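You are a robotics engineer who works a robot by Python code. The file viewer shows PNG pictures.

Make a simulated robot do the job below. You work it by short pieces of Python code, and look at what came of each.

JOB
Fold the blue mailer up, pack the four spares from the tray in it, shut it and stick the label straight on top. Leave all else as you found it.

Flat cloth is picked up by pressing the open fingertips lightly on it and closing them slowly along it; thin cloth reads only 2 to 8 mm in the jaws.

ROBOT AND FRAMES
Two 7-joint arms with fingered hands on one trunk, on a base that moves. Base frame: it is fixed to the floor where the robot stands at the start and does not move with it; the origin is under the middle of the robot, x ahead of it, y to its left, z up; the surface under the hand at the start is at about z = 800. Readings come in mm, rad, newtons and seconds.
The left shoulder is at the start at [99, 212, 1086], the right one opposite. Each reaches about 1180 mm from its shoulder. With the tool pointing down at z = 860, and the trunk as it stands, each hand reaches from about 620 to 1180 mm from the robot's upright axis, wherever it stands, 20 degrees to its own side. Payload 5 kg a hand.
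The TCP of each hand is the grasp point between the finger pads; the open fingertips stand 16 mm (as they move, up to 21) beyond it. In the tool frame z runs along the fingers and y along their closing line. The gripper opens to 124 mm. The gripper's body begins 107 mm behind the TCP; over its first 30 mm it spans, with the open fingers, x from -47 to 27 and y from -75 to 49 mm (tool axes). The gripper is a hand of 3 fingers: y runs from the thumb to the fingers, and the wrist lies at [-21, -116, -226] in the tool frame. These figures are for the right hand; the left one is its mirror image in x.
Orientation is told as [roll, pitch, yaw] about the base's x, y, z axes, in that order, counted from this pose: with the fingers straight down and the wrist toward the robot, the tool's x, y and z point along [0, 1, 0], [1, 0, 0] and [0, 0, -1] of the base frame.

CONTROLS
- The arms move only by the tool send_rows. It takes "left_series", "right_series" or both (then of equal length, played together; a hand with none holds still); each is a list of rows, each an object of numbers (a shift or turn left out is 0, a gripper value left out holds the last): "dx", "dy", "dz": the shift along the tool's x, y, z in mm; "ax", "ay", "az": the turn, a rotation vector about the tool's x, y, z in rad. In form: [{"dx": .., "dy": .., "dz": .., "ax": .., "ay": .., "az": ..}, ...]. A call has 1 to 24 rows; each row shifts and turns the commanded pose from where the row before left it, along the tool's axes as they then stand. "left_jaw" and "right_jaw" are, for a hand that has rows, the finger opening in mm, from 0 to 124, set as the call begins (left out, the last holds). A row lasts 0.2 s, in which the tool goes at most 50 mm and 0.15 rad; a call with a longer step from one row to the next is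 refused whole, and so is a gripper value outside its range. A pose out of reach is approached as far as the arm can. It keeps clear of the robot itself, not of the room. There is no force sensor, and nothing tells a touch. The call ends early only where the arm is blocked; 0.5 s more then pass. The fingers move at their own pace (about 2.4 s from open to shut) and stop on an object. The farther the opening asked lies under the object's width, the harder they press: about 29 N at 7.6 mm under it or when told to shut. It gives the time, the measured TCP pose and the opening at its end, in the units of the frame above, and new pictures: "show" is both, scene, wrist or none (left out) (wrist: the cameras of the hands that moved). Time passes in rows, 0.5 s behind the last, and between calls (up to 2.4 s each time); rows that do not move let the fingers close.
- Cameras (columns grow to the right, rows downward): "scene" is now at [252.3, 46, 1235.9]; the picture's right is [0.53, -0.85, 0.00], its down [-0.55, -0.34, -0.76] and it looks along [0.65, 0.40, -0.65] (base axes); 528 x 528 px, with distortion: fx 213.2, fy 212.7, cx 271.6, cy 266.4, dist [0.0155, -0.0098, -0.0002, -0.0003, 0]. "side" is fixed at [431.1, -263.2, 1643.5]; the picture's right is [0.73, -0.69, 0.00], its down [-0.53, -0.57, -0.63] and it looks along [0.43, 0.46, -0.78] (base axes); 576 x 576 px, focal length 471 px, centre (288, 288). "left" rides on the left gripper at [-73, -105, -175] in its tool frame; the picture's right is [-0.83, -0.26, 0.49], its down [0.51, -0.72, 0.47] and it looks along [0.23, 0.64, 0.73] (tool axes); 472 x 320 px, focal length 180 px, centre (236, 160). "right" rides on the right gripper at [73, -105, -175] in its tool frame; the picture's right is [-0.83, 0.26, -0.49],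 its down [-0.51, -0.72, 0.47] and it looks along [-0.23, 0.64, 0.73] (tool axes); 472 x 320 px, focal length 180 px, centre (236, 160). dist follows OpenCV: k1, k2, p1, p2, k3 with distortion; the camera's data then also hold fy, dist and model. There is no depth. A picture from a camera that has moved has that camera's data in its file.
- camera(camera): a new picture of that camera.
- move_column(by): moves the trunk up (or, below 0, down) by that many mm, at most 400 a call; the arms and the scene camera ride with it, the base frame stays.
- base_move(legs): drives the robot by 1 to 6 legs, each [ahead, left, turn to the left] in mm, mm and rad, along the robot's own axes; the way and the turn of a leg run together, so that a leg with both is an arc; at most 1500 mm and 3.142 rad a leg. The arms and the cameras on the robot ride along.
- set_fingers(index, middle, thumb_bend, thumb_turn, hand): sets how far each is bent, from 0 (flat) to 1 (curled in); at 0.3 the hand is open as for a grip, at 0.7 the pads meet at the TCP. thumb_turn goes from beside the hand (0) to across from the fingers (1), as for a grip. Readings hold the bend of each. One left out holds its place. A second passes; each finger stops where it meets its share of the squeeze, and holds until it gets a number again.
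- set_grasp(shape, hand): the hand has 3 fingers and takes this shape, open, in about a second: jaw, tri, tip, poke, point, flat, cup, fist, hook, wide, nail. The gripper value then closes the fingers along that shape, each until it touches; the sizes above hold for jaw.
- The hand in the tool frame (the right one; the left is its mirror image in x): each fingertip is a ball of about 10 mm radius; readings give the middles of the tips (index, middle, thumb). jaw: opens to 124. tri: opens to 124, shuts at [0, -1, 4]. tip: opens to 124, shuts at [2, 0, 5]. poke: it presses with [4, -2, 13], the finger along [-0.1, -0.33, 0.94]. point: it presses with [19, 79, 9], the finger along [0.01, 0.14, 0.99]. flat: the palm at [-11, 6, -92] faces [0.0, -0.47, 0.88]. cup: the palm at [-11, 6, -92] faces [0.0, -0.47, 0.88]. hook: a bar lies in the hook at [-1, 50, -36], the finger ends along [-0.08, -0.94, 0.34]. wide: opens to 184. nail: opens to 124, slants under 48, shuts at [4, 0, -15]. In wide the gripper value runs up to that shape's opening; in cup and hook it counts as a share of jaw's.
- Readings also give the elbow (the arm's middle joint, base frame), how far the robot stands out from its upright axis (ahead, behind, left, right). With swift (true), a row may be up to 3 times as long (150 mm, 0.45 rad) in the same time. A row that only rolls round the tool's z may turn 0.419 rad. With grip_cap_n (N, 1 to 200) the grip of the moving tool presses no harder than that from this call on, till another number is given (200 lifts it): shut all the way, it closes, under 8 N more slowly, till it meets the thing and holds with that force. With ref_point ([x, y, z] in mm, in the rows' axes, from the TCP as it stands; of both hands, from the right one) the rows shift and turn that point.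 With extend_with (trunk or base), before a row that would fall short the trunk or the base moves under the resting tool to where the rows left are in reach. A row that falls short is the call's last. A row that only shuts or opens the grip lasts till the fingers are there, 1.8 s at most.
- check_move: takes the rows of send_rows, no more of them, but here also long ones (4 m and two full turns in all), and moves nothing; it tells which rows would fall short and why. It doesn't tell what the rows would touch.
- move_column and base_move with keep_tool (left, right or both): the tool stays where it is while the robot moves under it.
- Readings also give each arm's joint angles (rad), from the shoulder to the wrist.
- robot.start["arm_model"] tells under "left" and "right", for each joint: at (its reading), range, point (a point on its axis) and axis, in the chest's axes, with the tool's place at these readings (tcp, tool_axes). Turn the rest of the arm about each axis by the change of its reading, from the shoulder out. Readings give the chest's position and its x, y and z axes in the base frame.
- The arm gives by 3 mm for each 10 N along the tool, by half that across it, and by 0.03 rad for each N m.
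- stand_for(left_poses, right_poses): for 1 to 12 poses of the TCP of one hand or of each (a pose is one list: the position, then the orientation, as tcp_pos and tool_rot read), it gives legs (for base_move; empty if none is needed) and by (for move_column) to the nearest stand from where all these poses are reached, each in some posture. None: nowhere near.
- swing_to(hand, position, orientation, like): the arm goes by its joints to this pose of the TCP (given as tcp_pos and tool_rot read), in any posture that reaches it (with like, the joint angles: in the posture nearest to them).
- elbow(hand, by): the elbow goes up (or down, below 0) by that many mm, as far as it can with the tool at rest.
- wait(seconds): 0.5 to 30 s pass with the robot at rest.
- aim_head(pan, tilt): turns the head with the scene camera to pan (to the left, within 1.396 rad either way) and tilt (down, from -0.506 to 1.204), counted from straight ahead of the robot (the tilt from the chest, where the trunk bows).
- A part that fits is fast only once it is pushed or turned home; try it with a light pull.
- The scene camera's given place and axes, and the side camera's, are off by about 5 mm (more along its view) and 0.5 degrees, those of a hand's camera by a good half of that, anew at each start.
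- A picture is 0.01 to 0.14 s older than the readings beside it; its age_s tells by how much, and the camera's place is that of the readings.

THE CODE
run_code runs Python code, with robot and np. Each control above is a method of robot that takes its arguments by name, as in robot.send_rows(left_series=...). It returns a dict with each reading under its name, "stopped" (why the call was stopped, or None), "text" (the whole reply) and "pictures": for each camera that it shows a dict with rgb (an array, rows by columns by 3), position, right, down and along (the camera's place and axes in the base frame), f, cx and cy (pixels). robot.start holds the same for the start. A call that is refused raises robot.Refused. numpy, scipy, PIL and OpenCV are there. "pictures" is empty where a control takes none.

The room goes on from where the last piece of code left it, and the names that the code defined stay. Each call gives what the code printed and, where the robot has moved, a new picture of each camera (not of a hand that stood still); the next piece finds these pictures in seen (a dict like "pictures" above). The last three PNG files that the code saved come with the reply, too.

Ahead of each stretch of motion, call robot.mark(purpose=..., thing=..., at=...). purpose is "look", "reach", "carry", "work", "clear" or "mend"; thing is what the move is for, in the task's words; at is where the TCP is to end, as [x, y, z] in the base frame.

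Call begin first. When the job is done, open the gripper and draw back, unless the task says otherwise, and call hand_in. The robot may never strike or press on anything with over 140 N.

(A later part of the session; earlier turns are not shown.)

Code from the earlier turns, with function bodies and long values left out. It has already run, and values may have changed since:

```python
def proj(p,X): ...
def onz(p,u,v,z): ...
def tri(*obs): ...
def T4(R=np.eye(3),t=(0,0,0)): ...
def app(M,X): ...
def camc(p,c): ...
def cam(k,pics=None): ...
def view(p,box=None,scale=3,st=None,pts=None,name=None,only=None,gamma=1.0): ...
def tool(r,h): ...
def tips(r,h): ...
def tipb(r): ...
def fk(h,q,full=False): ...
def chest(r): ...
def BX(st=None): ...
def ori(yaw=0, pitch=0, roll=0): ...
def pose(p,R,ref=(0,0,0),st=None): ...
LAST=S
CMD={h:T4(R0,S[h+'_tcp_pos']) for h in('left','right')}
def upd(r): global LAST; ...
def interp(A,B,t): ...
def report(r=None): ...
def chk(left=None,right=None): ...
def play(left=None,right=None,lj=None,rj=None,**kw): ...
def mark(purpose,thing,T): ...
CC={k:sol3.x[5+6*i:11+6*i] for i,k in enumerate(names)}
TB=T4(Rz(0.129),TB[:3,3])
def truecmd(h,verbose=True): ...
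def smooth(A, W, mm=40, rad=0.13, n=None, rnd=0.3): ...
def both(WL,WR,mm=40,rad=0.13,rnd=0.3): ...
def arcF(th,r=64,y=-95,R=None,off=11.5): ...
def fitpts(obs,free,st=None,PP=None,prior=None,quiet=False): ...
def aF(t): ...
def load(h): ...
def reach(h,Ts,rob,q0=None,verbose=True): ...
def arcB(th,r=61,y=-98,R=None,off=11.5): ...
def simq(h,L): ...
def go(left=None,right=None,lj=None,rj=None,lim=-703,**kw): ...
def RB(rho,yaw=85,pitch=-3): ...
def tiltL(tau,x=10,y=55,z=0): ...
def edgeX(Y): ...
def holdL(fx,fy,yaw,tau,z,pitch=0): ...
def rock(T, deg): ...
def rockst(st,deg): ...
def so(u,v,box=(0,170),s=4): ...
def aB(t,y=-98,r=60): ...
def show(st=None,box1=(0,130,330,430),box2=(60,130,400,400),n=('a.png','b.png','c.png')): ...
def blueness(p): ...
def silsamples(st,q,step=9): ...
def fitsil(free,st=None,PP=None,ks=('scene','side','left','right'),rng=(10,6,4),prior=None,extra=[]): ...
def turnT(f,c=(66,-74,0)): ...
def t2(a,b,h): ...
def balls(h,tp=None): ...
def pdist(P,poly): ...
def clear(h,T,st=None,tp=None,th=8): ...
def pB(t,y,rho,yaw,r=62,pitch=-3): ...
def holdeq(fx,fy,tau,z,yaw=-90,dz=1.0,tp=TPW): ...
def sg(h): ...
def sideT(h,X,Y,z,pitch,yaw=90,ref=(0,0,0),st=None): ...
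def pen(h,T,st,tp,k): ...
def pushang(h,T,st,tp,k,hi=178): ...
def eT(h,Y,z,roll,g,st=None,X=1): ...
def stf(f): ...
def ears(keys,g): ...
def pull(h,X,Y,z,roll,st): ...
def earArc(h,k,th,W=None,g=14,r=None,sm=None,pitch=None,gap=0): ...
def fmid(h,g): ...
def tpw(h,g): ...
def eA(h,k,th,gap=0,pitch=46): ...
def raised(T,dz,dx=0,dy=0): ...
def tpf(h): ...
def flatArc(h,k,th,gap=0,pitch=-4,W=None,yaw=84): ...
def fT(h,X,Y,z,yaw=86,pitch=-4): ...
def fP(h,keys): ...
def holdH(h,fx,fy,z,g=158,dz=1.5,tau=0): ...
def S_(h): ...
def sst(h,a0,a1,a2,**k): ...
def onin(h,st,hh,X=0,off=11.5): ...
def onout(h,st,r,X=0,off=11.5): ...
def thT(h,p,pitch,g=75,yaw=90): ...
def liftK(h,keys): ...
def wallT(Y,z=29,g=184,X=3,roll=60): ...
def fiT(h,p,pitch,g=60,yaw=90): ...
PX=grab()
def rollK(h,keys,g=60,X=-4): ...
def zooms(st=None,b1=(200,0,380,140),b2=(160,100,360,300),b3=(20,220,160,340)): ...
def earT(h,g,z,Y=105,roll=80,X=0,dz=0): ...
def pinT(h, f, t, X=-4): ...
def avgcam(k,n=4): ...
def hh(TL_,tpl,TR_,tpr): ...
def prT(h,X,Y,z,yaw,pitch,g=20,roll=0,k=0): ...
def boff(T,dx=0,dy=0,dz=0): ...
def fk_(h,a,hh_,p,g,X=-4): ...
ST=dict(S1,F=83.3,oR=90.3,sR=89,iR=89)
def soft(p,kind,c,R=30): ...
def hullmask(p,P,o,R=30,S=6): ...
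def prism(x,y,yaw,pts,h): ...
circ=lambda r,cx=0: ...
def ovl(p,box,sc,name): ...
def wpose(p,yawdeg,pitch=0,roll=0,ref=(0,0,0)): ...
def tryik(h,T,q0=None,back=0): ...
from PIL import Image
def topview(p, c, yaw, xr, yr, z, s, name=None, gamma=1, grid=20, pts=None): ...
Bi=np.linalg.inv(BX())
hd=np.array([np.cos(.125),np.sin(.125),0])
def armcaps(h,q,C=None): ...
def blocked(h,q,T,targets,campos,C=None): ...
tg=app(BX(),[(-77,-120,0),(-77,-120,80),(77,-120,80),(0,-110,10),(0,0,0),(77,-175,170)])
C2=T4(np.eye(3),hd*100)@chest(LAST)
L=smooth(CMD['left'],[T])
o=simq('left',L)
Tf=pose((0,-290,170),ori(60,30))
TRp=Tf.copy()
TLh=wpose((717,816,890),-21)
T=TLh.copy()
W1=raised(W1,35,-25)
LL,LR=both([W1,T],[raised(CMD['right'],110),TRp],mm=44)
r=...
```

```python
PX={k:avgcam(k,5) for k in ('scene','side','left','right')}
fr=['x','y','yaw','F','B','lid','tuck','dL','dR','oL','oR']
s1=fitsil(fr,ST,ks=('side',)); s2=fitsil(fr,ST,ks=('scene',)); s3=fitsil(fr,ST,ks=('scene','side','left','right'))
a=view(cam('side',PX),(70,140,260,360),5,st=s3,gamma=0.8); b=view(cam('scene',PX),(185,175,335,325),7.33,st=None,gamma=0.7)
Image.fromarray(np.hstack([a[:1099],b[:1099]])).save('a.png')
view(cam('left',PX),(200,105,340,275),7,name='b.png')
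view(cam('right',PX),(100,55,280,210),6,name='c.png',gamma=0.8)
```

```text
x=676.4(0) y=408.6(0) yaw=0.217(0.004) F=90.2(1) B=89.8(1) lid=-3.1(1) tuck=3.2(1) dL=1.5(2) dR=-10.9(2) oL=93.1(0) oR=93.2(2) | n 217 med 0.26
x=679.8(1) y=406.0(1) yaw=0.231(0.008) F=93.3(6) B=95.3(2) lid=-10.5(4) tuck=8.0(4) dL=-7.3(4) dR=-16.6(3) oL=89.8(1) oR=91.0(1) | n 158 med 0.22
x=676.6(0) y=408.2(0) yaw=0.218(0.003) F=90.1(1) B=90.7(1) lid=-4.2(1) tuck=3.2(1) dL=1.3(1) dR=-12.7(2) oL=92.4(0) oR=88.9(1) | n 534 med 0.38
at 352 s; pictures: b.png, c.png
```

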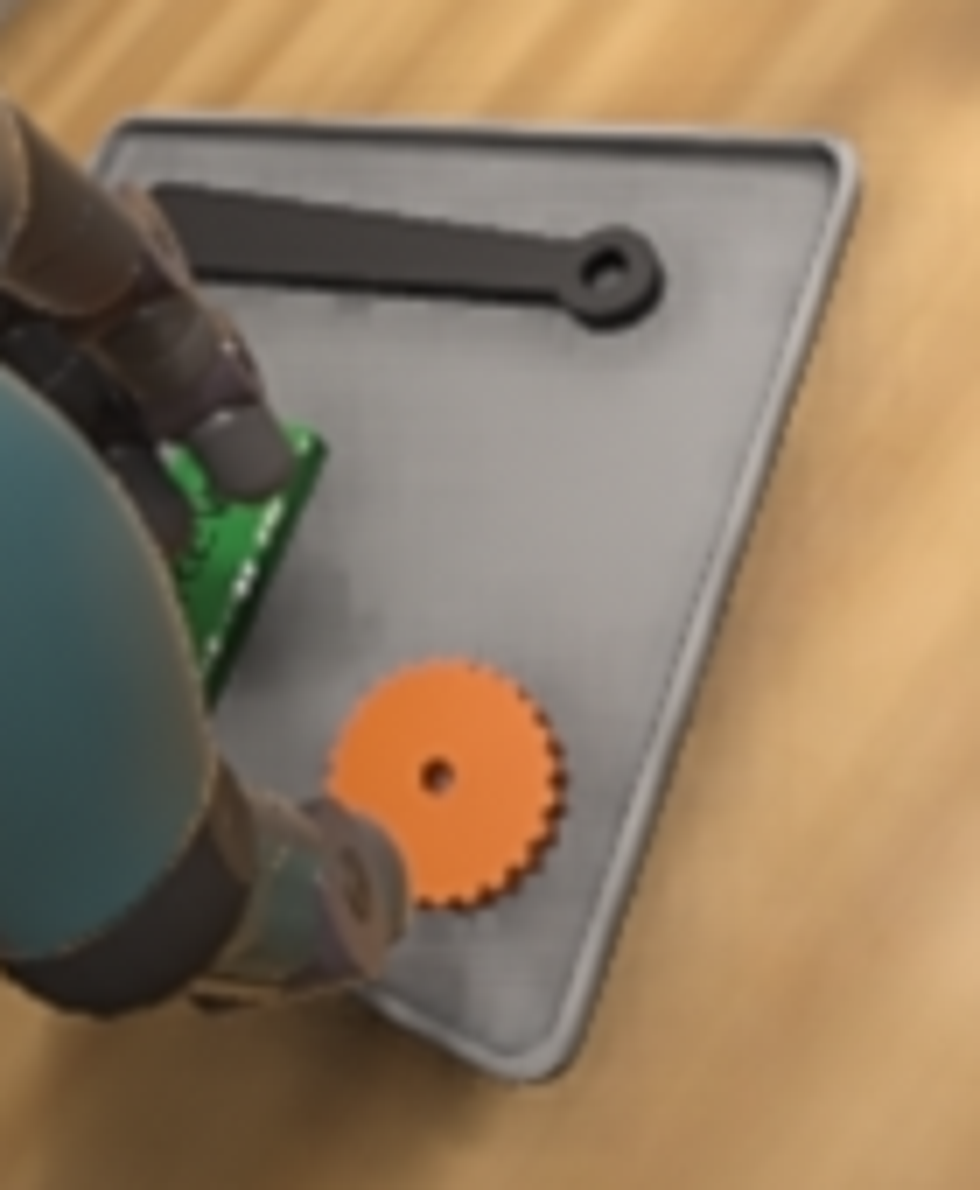

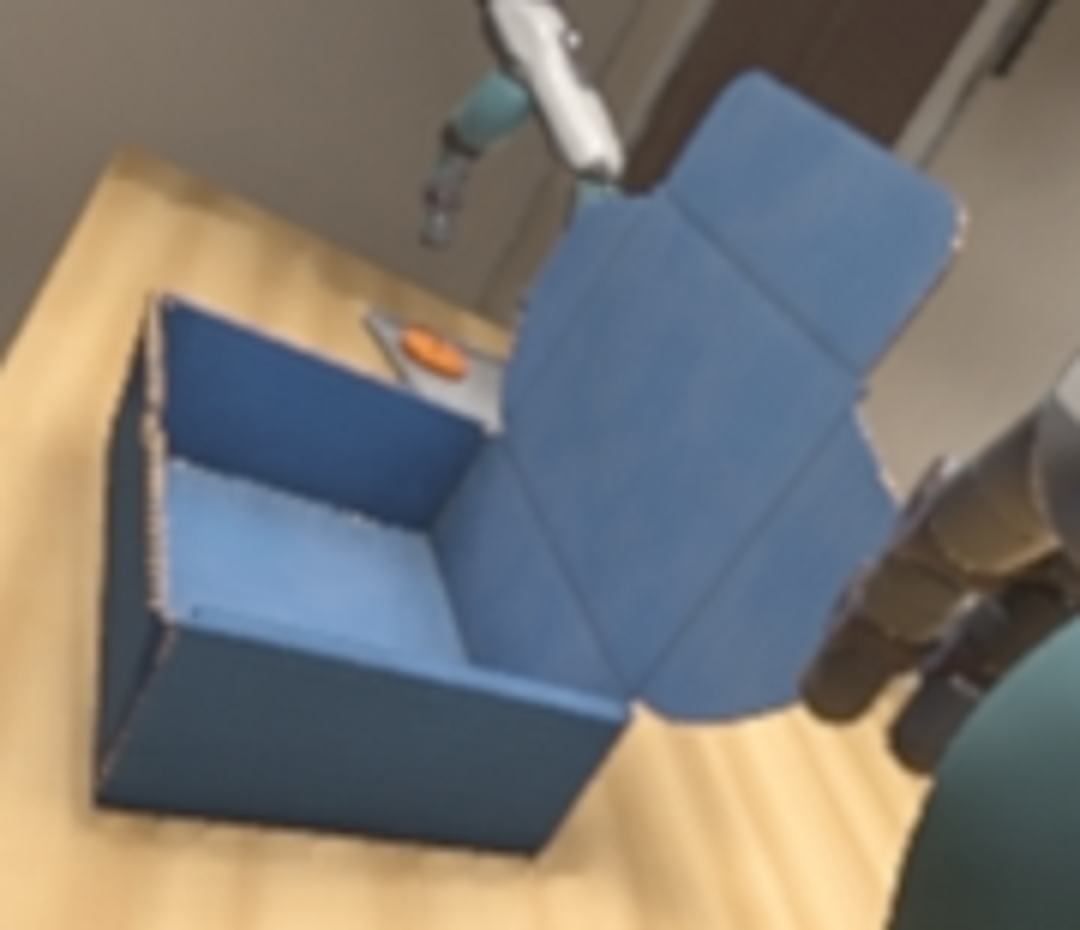

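```python
view(cam('side',PX),(75,215,245,355),6,st=s3,gamma=0.8,name='a.png')
view(cam('scene',PX),(208,245,325,325),9,st=None,gamma=0.7,name='b.png')
view(cam('left',PX),(340,0,472,100),7,name='c.png',gamma=0.6,st=s3)
```

```text
at 352 s; pictures: a.png, b.png, c.png
```

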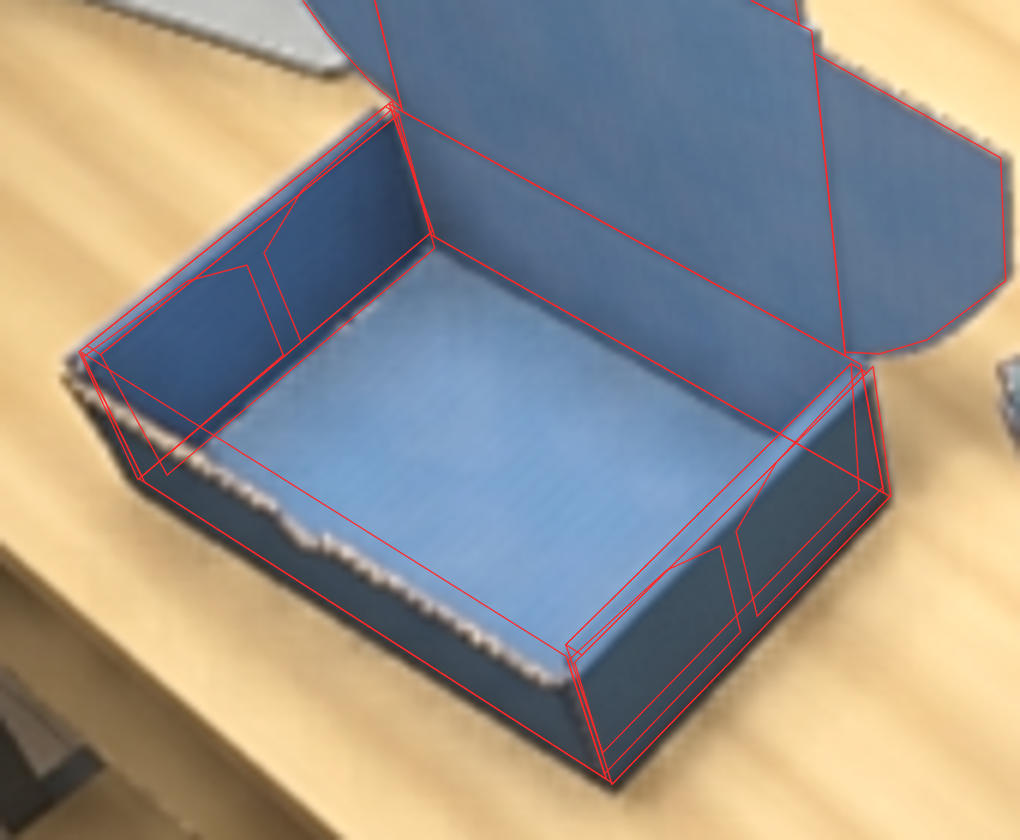

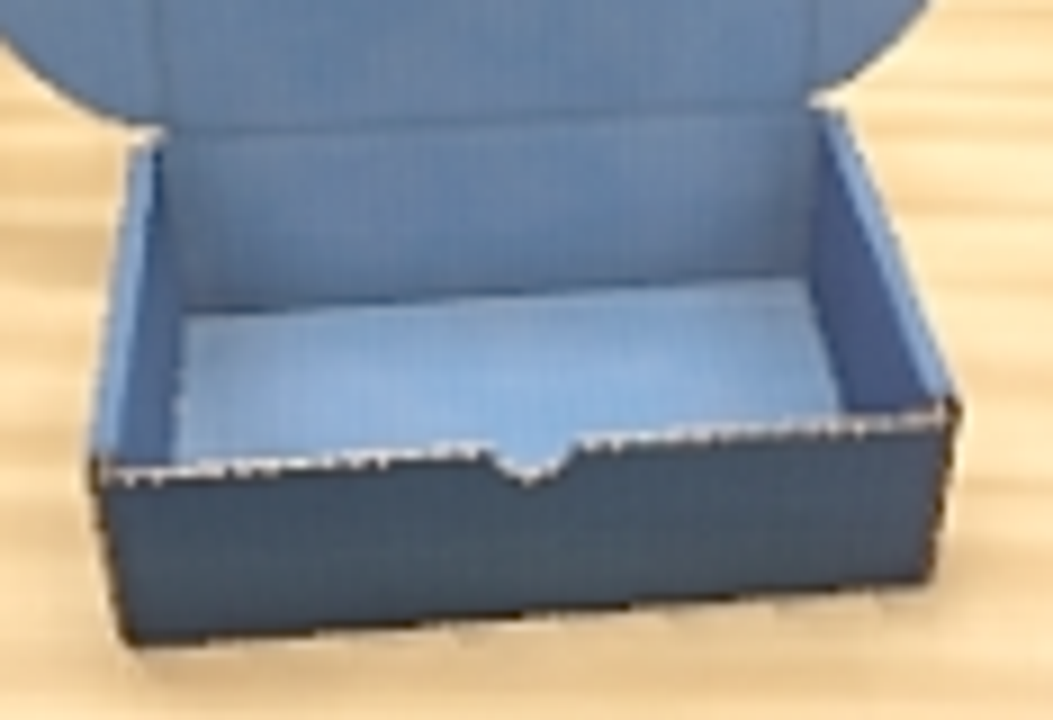

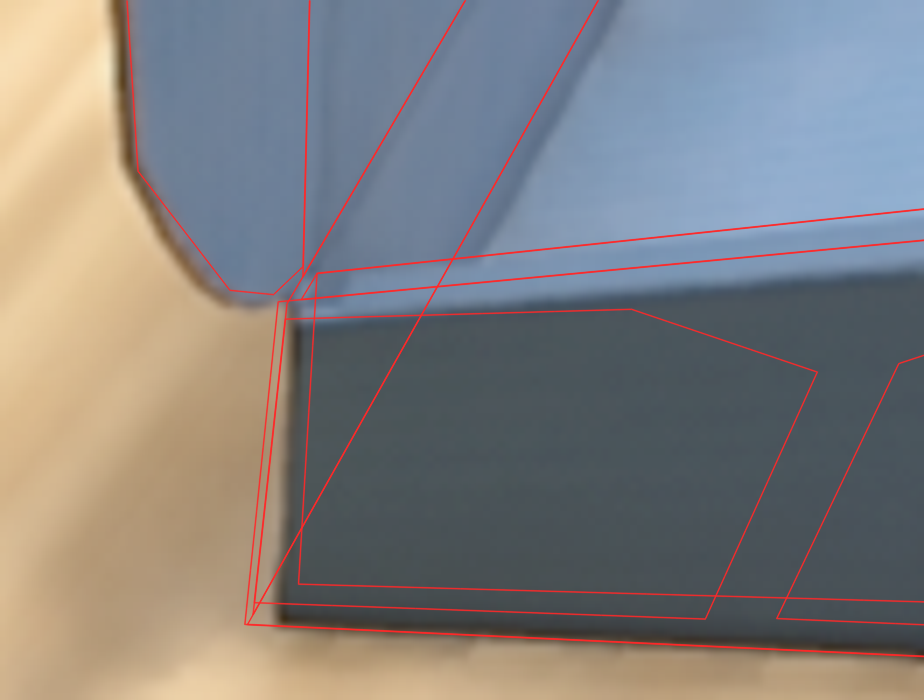

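```python
ST=dict(ST,x=676.0,y=407.5,yaw=0.220,lid=-3.5,tuck=3,dL=1,dR=-13,B=90,F=83.3); Bi=np.linalg.inv(BX())
pl=cam('left',PX); pd_=cam('side',PX); ps=cam('scene',PX)
def holec(p,u,v,R=3):
    u0,v0=int(u),int(v); a=p['rgb'][v0-R:v0+R+1,u0-R:u0+R+1,0].astype(float); w=np.clip(np.median(a)-a-8,0,None)
    yy,xx=np.mgrid[-R:R+1,-R:R+1]; return u0+.5+(w*xx).sum()/w.sum(), v0+.5+(w*yy).sum()/w.sum()
hl=holec(pl,262.4,215.7,4); hs=holec(pd_,55+190/6.15,145+(876-550)/6.15,2)
uc=proj(ps,np.array([717,816,813.])); hc=holec(ps,uc[0],uc[1],2)
print(hl,hs,hc,uc)
print(tri((pl,*hl),(pd_,*hs)),tri((pl,*hl),(ps,*hc)),tri((pl,*hl),(pd_,*hs),(ps,*hc)))
for z in(809,812,815): print(z,np.round(onz(pl,*hl,z),1),np.round(onz(pd_,*hs,z),1),np.round(onz(ps,*hc,z),1))
a=topview(pl,(717,816),0.415,(-60,200),(-190,60),812,3.6,name='a.png',grid=20)
view(pl,None,2.2,pts=tipb(LAST),name='b.png')
```

```text
(np.float64(262.3587948874011), np.float64(215.8134510042605)) (np.float64(85.79353233830845), np.float64(198.1417910447761)) (np.float64(144.28602620087335), np.float64(272.3165938864629)) [143.96174883 272.11182337]
(array([714.72903759, 812.61220384, 814.63568566]), [array([-0.4, -0.3]), array([-0.1,  0.2])]) (array([714.14362397, 812.47357333, 814.57016823]), [array([-0. , -0.1]), array([-0.,  0.])]) (array([714.72637898, 812.73164261, 814.41269409]), [array([-0.4, -0.2]), array([-0.1,  0.2]), array([ 0. , -0.1])])
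809 [716.8 813.2 809. ] [717.3 820.3 809. ] [720.9 818.8 809. ]
812 [715.3 812.8 812. ] [716.3 816.5 812. ] [717.3 815.4 812. ]
815 [713.8 812.5 815. ] [715.3 812.6 815. ] [713.7 812.  815. ]
at 352 s; pictures: a.png, b.png
```

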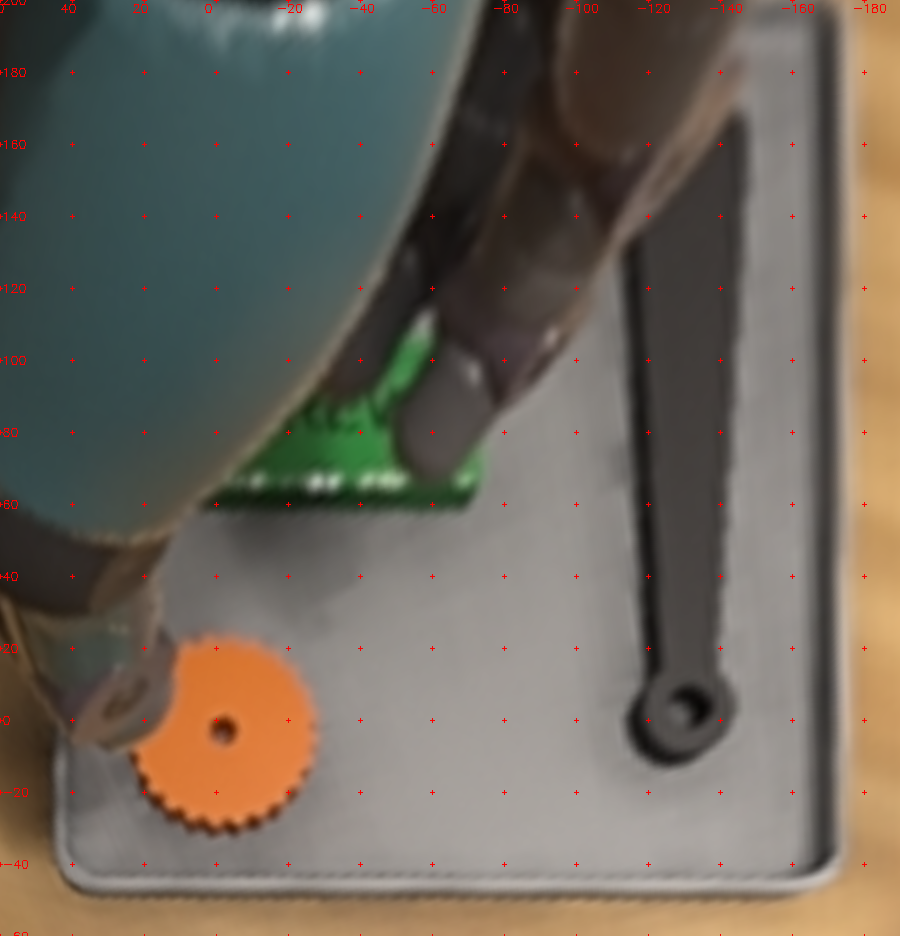

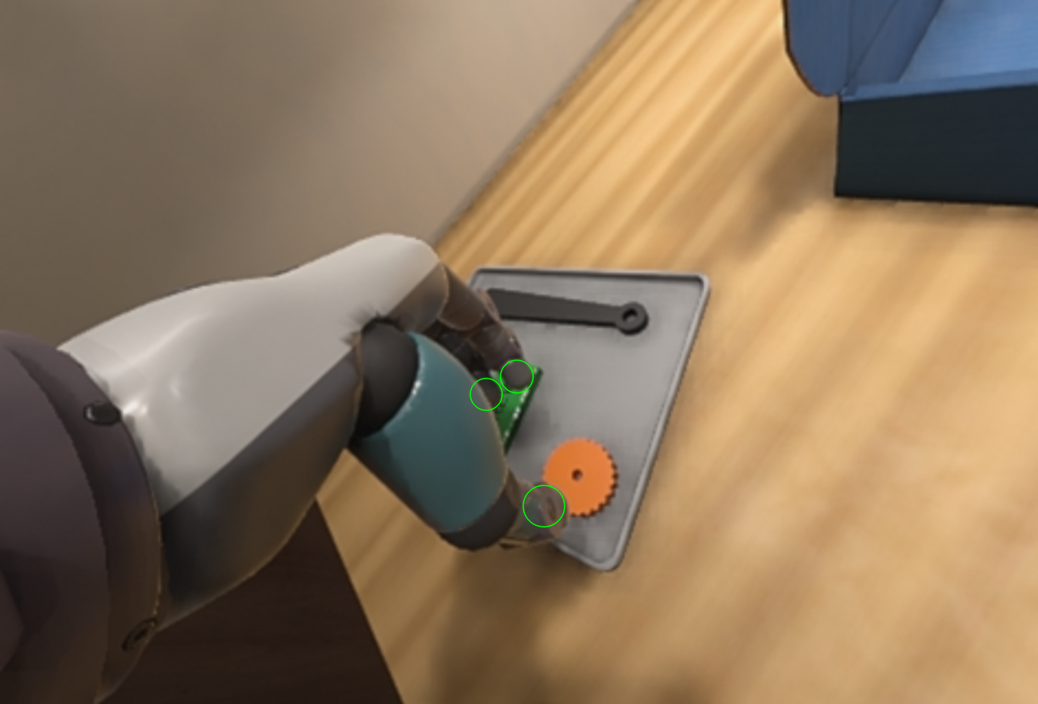

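```python
def line(A,B,fr):  # rows at given fractions
    return [interp(A,B,t) for t in fr]
def grip(h,g,cap=None,n=1):
    kw={h+'_series':[dict(dx=0.0)]*n,h+'_jaw':float(g)}
    if cap: kw['grip_cap_n']=float(cap)
    return upd(robot.send_rows(**kw))
Tg=wpose((714.8,812.8,813.2),-24,2,0,ref=(2,-1.5,3.5))
Ta=Tg.copy(); Ta[2,3]+=30
mark('reach','orange gear spare',Tg)
L=[interp(CMD['left'],Ta,0.5),Ta]+line(Ta,Tg,[0.55,0.87,1])
r=go(L); print(np.round(tips(r,'left'),1),np.round(np.array(r['left_tcp_pos'])-Tg[:3,3],1))
p=camc(robot.camera(camera='left')['pictures']['left'],CC['left']); view(p,(170,110,350,290),5,name='a.png',pts=tipb(LAST))
```

```text
[[747.7 787.8 816. ]
 [757.2 808.7 816.1]
 [678.4 828.  816.2]] [-0.1 -0.   3.1]
at 354 s; pictures: scene, left, side, a.png
```

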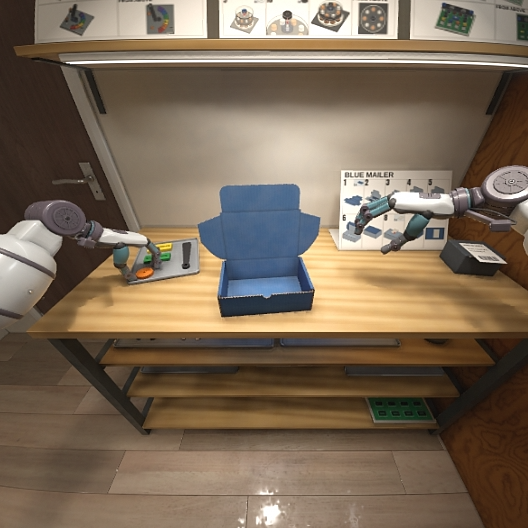

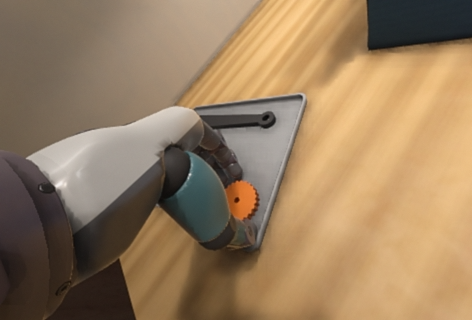

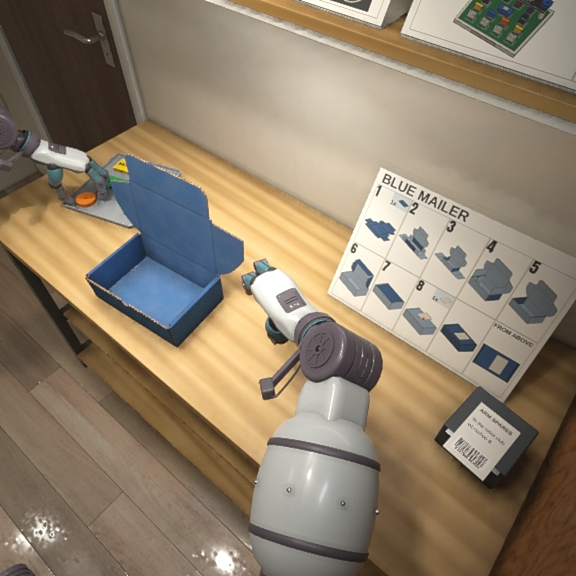

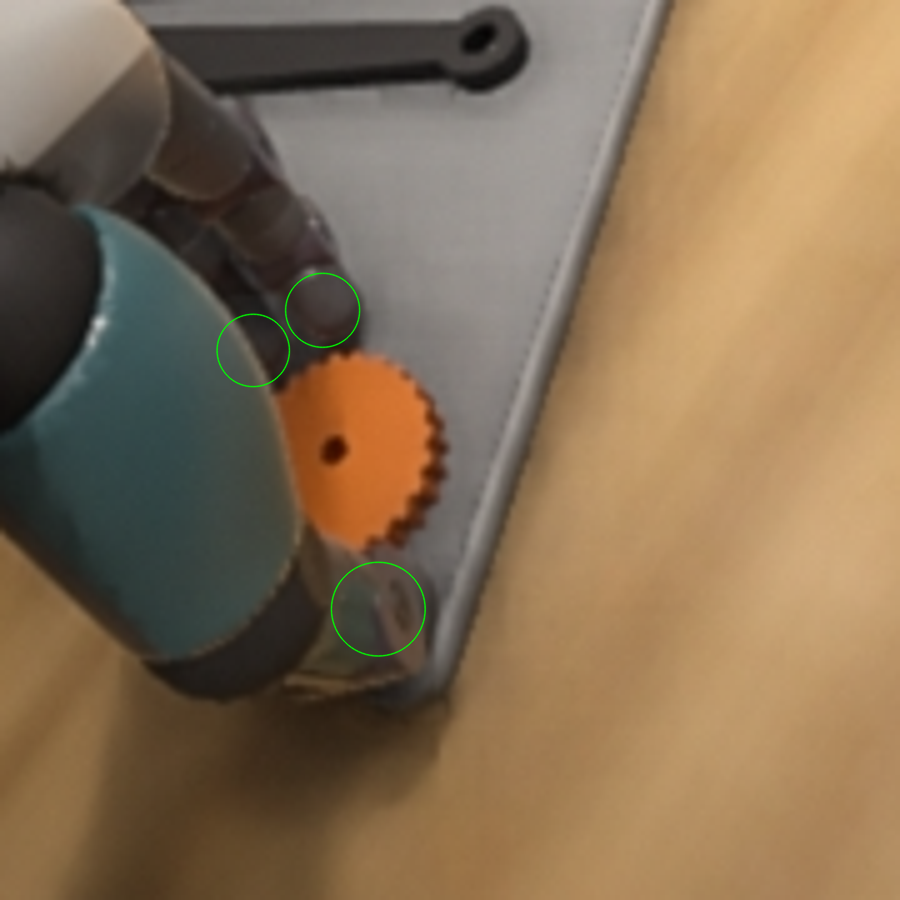

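```python
T=CMD['left'].copy(); T[2,3]+=2.0
r=play([T]*5,lj=30,grip_cap_n=12); print(r['left_finger_gap'],r['left_fingertips'],np.round(tips(r,'left'),1),np.round(np.array(r['left_tcp_pos'])-T[:3,3],1))
Tp=pose((-10,56,12.6),ori(-22,2),ref=(2,-1.5,3.5))
def carry(Tp,top=122,via=(-15,235),up=55):
    A=CMD['left']; W0=raised(A,up); Wt=Tp.copy(); Wt[2,3]=802+top
    W1=interp(W0,Wt,0.6); W1[:3,3]=app(BX(),(via[0],via[1],top))
    return smooth(A,[W0,W1,Wt,raised(Tp,22)],mm=42,rnd=0.3)+line(raised(Tp,22),Tp,[0.6,0.9,1])
L=carry(Tp)
for t in L: print(np.round(app(Bi,t[:3,3])),clear('left',t,th=12))
chk(L)
p=camc(robot.camera(camera='left')['pictures']['left'],CC['left']); view(p,(170,110,350,290),5,name='a.png',pts=tipb(LAST))
```

```text
40.7 [[-9.4, 29.2, 5.4], [15.2, 30.3, 4.1], [-0.1, -29.9, 3.2]] [[738.3 789.8 815.6]
 [749.2 811.9 816.9]
 [687.9 822.1 816. ]] [-0.  -0.2  1.3]
[126. 385.  58.] 
[105. 363.  79.] 
[ 80. 335.  90.] 
[ 54. 308.  99.] 
[ 28. 280. 107.] 
[  5. 250. 115.] 
[-10. 214. 121.] 
[-13. 176. 123.] 
[-12. 137. 123.] 
[-11.  98. 123.] 
[-10.  61. 113.] 
[-9. 54. 77.] lid:midP+12,midD+12
[-9. 54. 38.] B:midP+10,midD+10 lid:midP+9,midD+9
[-9. 54. 25.] base:idxT+7,midT+8,thT+7 B:midP+9,midD+9 lid:midP+10,midD+10 bench:idxT+11
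[-9. 54. 18.] base:idxD+10,idxT+0,midD+12,midT+2,thD+11,thT+1 B:midP+9,midD+9 bench:idxT+4
[-9. 54. 16.] base:idxD+8,idxT-2,midD+9,midT+0,thD+9,thT-2 B:midP+9,midD+9 bench:idxT+2
every row is in reach
left fingertips at the last pose, as now bent (base frame): [[683.0, 444.0, 813.0], [688.0, 468.0, 814.0], [626.0, 462.0, 813.0]]
at 355 s; pictures: scene, left, side, a.png
```

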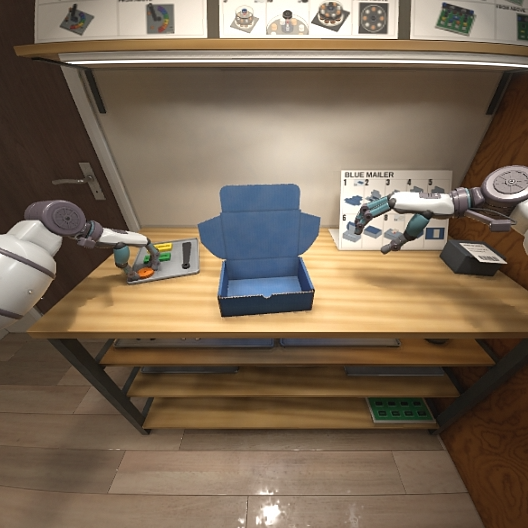

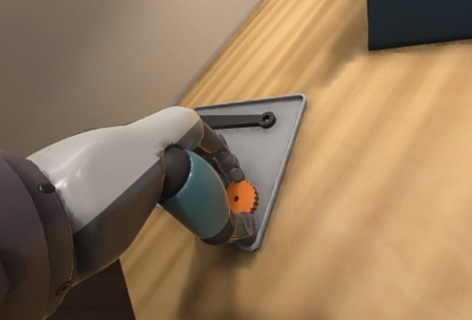

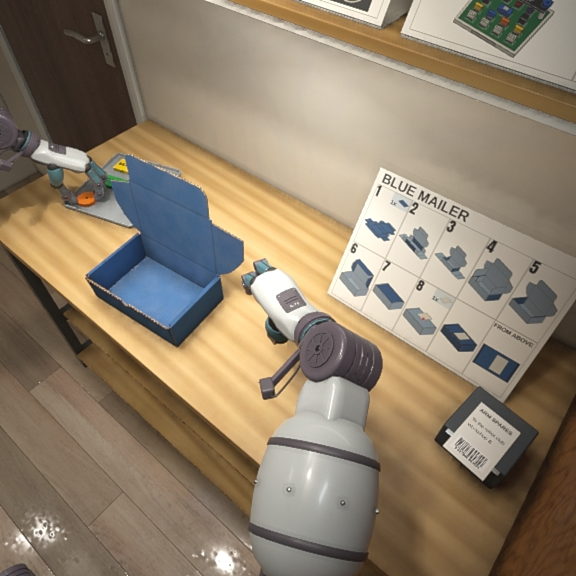

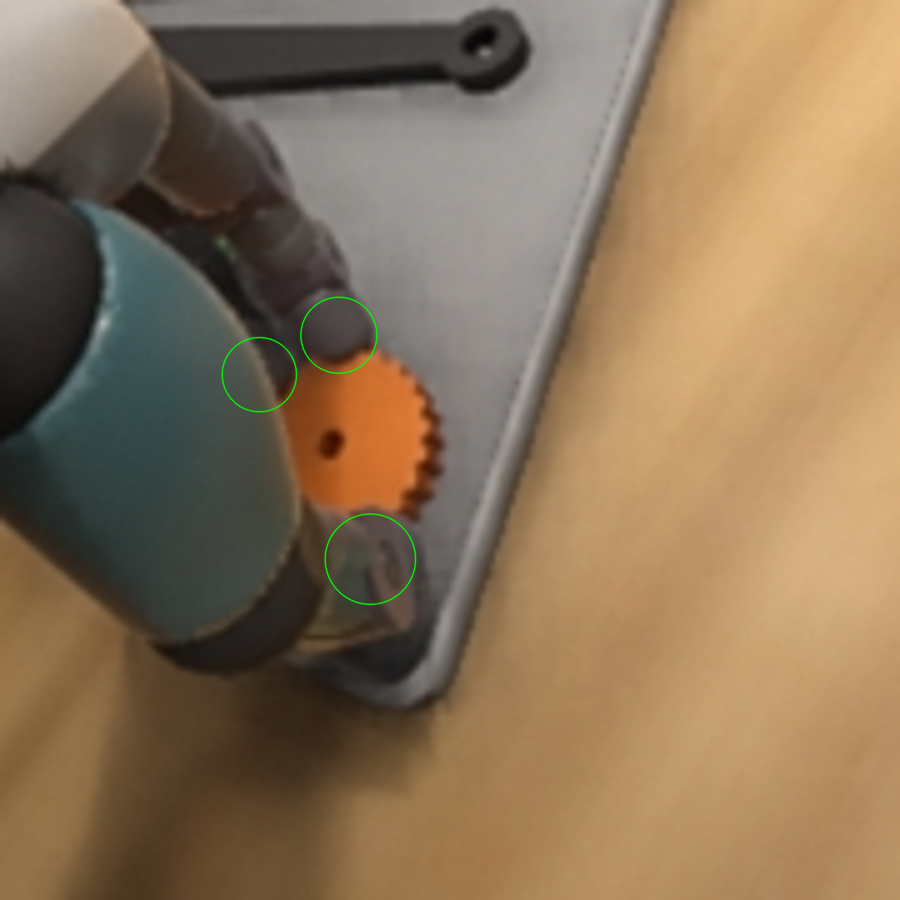

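```python
Tp=pose((-11,56,13.3),ori(-22,2),ref=(2,-1.5,3.5))
mark('carry','orange gear spare',Tp)
A=CMD['left']; r=play([raised(A,8),raised(A,24),raised(A,42)])
print(r['left_finger_gap'],r['left_fingertips'])
p=camc(robot.camera(camera='left')['pictures']['left'],CC['left']); view(p,(170,110,350,290),5,name='a.png',pts=tipb(LAST))
u,v=np.round(proj(p,app(tool(r,'left'),[(-10,0,4)])[0])).astype(int); c=p['rgb'][v,u].astype(float); print(c)
if r['left_finger_gap']>37 and c[0]>1.6*c[2]:
    L=carry(Tp,up=15); r=go(L); report(); print(np.round(tips(r,'left'),1))
    p=camc(robot.camera(camera='left')['pictures']['left'],CC['left']); view(p,None,2.2,name='b.png',pts=tipb(LAST),st=ST,gamma=0.8)
```

```text
26.9 [[-7.2, 19.3, 5.0], [15.4, 22.9, 3.8], [-0.9, -17.9, 2.2]]
[134.  89.  69.]
at 356 s; pictures: scene, left, side, a.png
```

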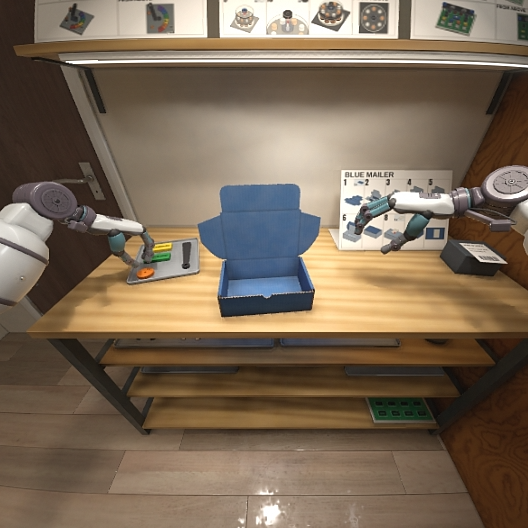

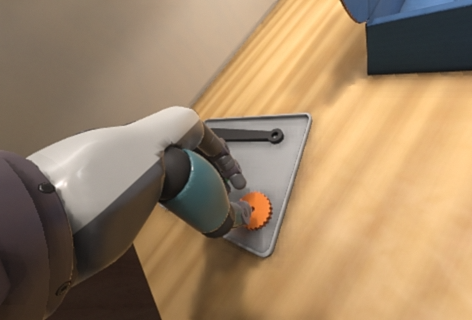

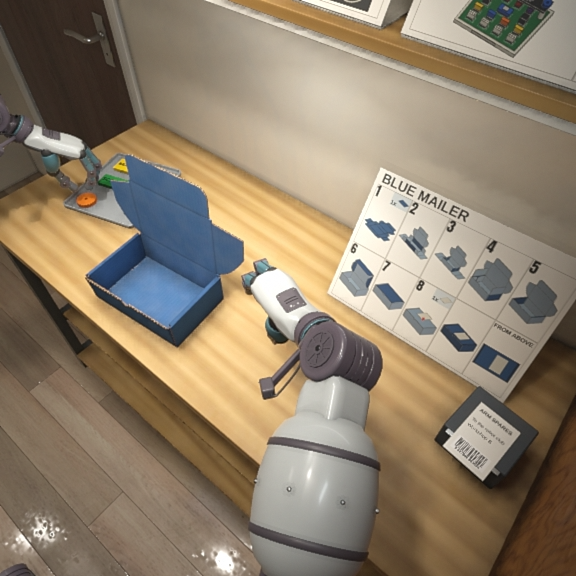

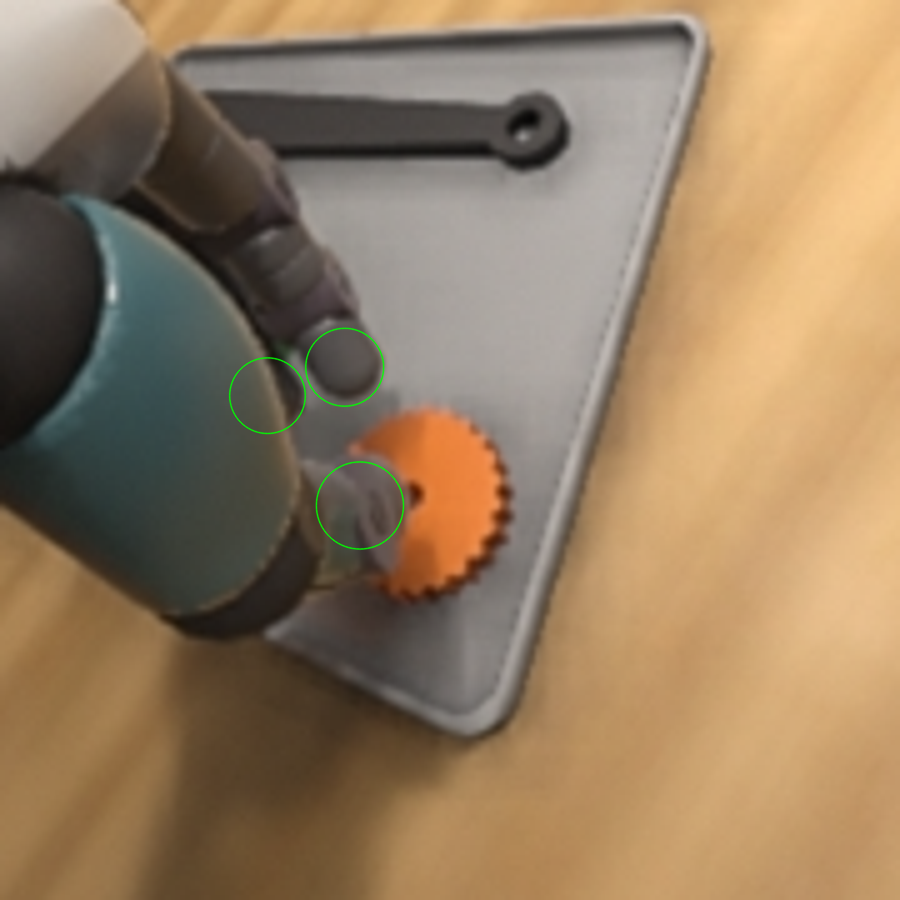

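```python
PX0=PX
PX={k:avgcam(k,8) for k in ('scene','side','left')}; PX['right']=PX0['right']
pl2=cam('left',PX)
a=view(pl2,(232,185,284,237),16); b=view(pl,(238,190,290,242),16)
Image.fromarray(np.hstack([a,b])).save('a.png')
a=view(cam('side',PX),(60,184,112,220),16); b=view(cam('scene',PX),(122,260,162,288),20.8)
Image.fromarray(np.hstack([a[:575],b[:575]])).save('b.png')
a=view(pl2,(250,110,320,160),12); b=view(pl,(262,115,332,165),12)
Image.fromarray(np.hstack([a,b])).save('c.png')
print(pl2['position'],pl['position'])
```

```text
[ 581.41266548  788.34367099 1035.9777601 ] [ 590.60541007  782.73872417 1069.43197364]
at 356 s; pictures: a.png, b.png, c.png
```

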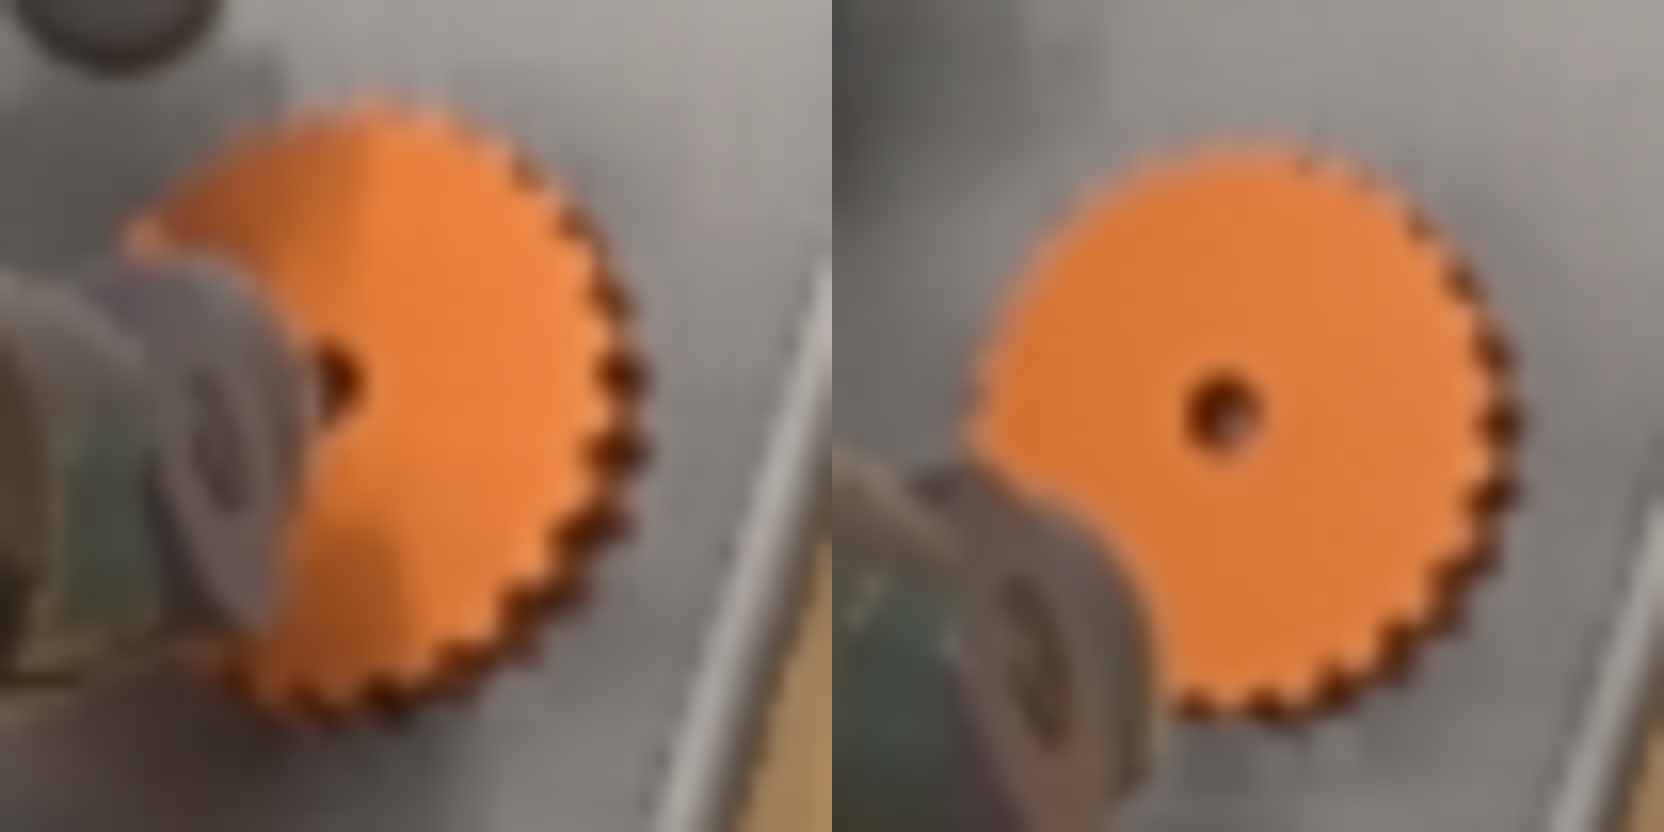

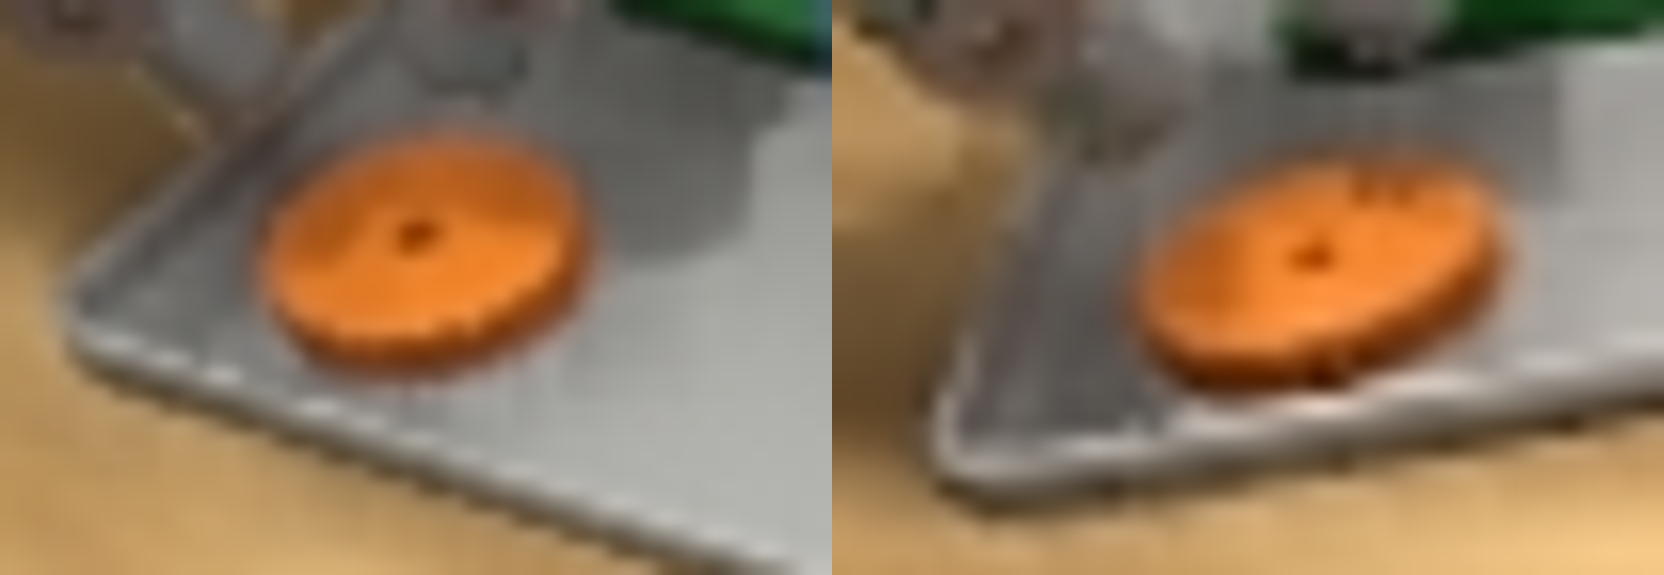

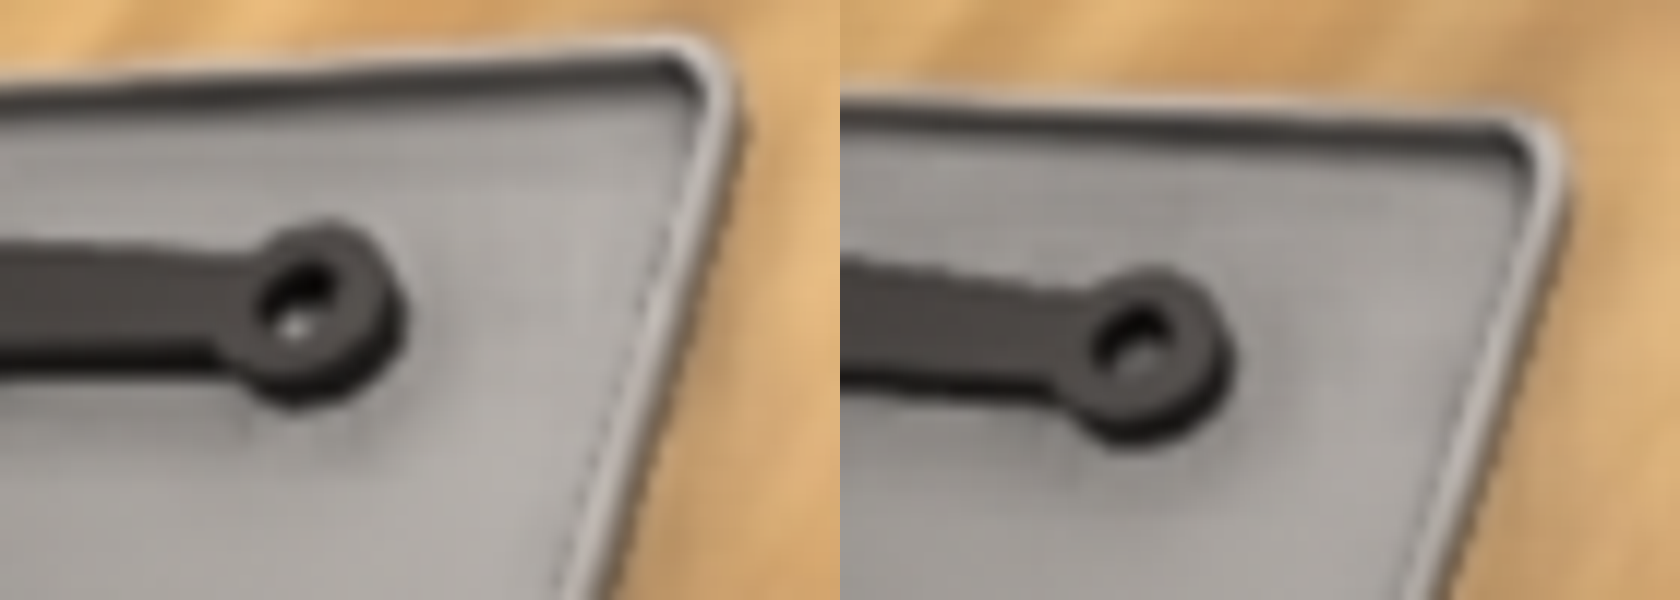

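```python
found=[]
def scan(o,name,d=0):
    if isinstance(o,dict):
        if 'left_fingertips' in o and 'left_tcp_pos' in o: found.append((name,o)); return
        if d<2:
            for k,v in list(o.items())[:400]: scan(v,name+'['+str(k)+']',d+1)
    elif isinstance(o,(list,tuple)) and d<2:
        for i,v in enumerate(o[:400]): scan(v,name+'['+str(i)+']',d+1)
for k,v in list(globals().items()):
    if not k.startswith('__') and k!='found': scan(v,k)
seen_t=set()
for n,o in sorted(found,key=lambda x:x[1].get('t',0)):
    if o.get('t') in seen_t: continue
    seen_t.add(o.get('t'))
    print(n,o.get('t'),[(h,o[h+'_shape'],o[h+'_finger_gap'],np.round(tips(o,h)[:,2],1).tolist(),o[h+'_tool_rot'],o[h+'_fingertips']) for h in('left','right')])
print(robot.start.keys())
print([m for m in dir(robot) if not m.startswith('_')])
```

```text
S 0.0 [('left', 'jaw', 123.5, [987.1, 986.6, 988.5], [0.0, -0.001, 0.002], [[-9.0, 71.1, 3.8], [15.7, 70.9, 4.3], [0.1, -71.8, 2.2]]), ('right', 'jaw', 123.6, [926.0, 925.2, 928.4], [0.001, 0.001, -0.001], [[8.8, 71.0, 4.5], [-16.4, 72.3, 5.3], [0.7, -72.3, 2.3]])]
LAST 356.2 [('left', 'jaw', 26.9, [855.5, 856.8, 857.2], [0.0, -0.03, -0.415], [[-7.2, 19.3, 5.0], [15.4, 22.9, 3.8], [-0.9, -17.9, 2.2]]), ('right', 'wide', 66.7, [986.3, 987.1, 945.2], [-0.002, -0.516, 1.265], [[7.8, 42.3, 5.1], [-16.0, 43.6, 5.0], [-0.6, -43.8, 3.5]])]
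dict_keys(['stopped', 'text', 't', 'left_tcp_pos', 'left_tool_rot', 'left_finger_gap', 'left_shape', 'left_bend', 'left_fingertips', 'left_joint angles', 'left_elbow', 'right_tcp_pos', 'right_tool_rot', 'right_finger_gap', 'right_shape', 'right_bend', 'right_fingertips', 'right_joint angles', 'right_elbow', 'trunk travel left (down, up)', 'robot x, y, heading', 'stands out', 'chest position', 'chest axes', 'head pan, tilt', 'pictures', 'arm_model'])
['Refused', 'start']
at 356 s; pictures: none, as the robot has not moved
```

```python
pr=camc(avgcam('right',8),CC['right'])
a=view(pr,(205,125,295,265),7,pts=tipb(LAST),gamma=0.6); b=view(pl2,(195,135,285,275),7,pts=tipb(LAST),gamma=0.6)
Image.fromarray(np.hstack([a,b])).save('a.png')
a=view(cam('side',PX),(235,250,305,350),9,pts=tipb(LAST),gamma=0.7); b=view(cam('scene',PX),(345,190,415,260),12.86,pts=tipb(LAST),gamma=0.7)
Image.fromarray(np.hstack([a[:899],b[:899]])).save('b.png')
a=view(cam('side',PX),(40,150,120,215),11,pts=tipb(LAST),gamma=0.7); b=view(cam('scene',PX),(105,228,165,283),13,pts=tipb(LAST),gamma=0.7)
Image.fromarray(np.hstack([a[:714],b[:714]])).save('c.png')
```

```text
at 356 s; pictures: a.png, b.png, c.png
```

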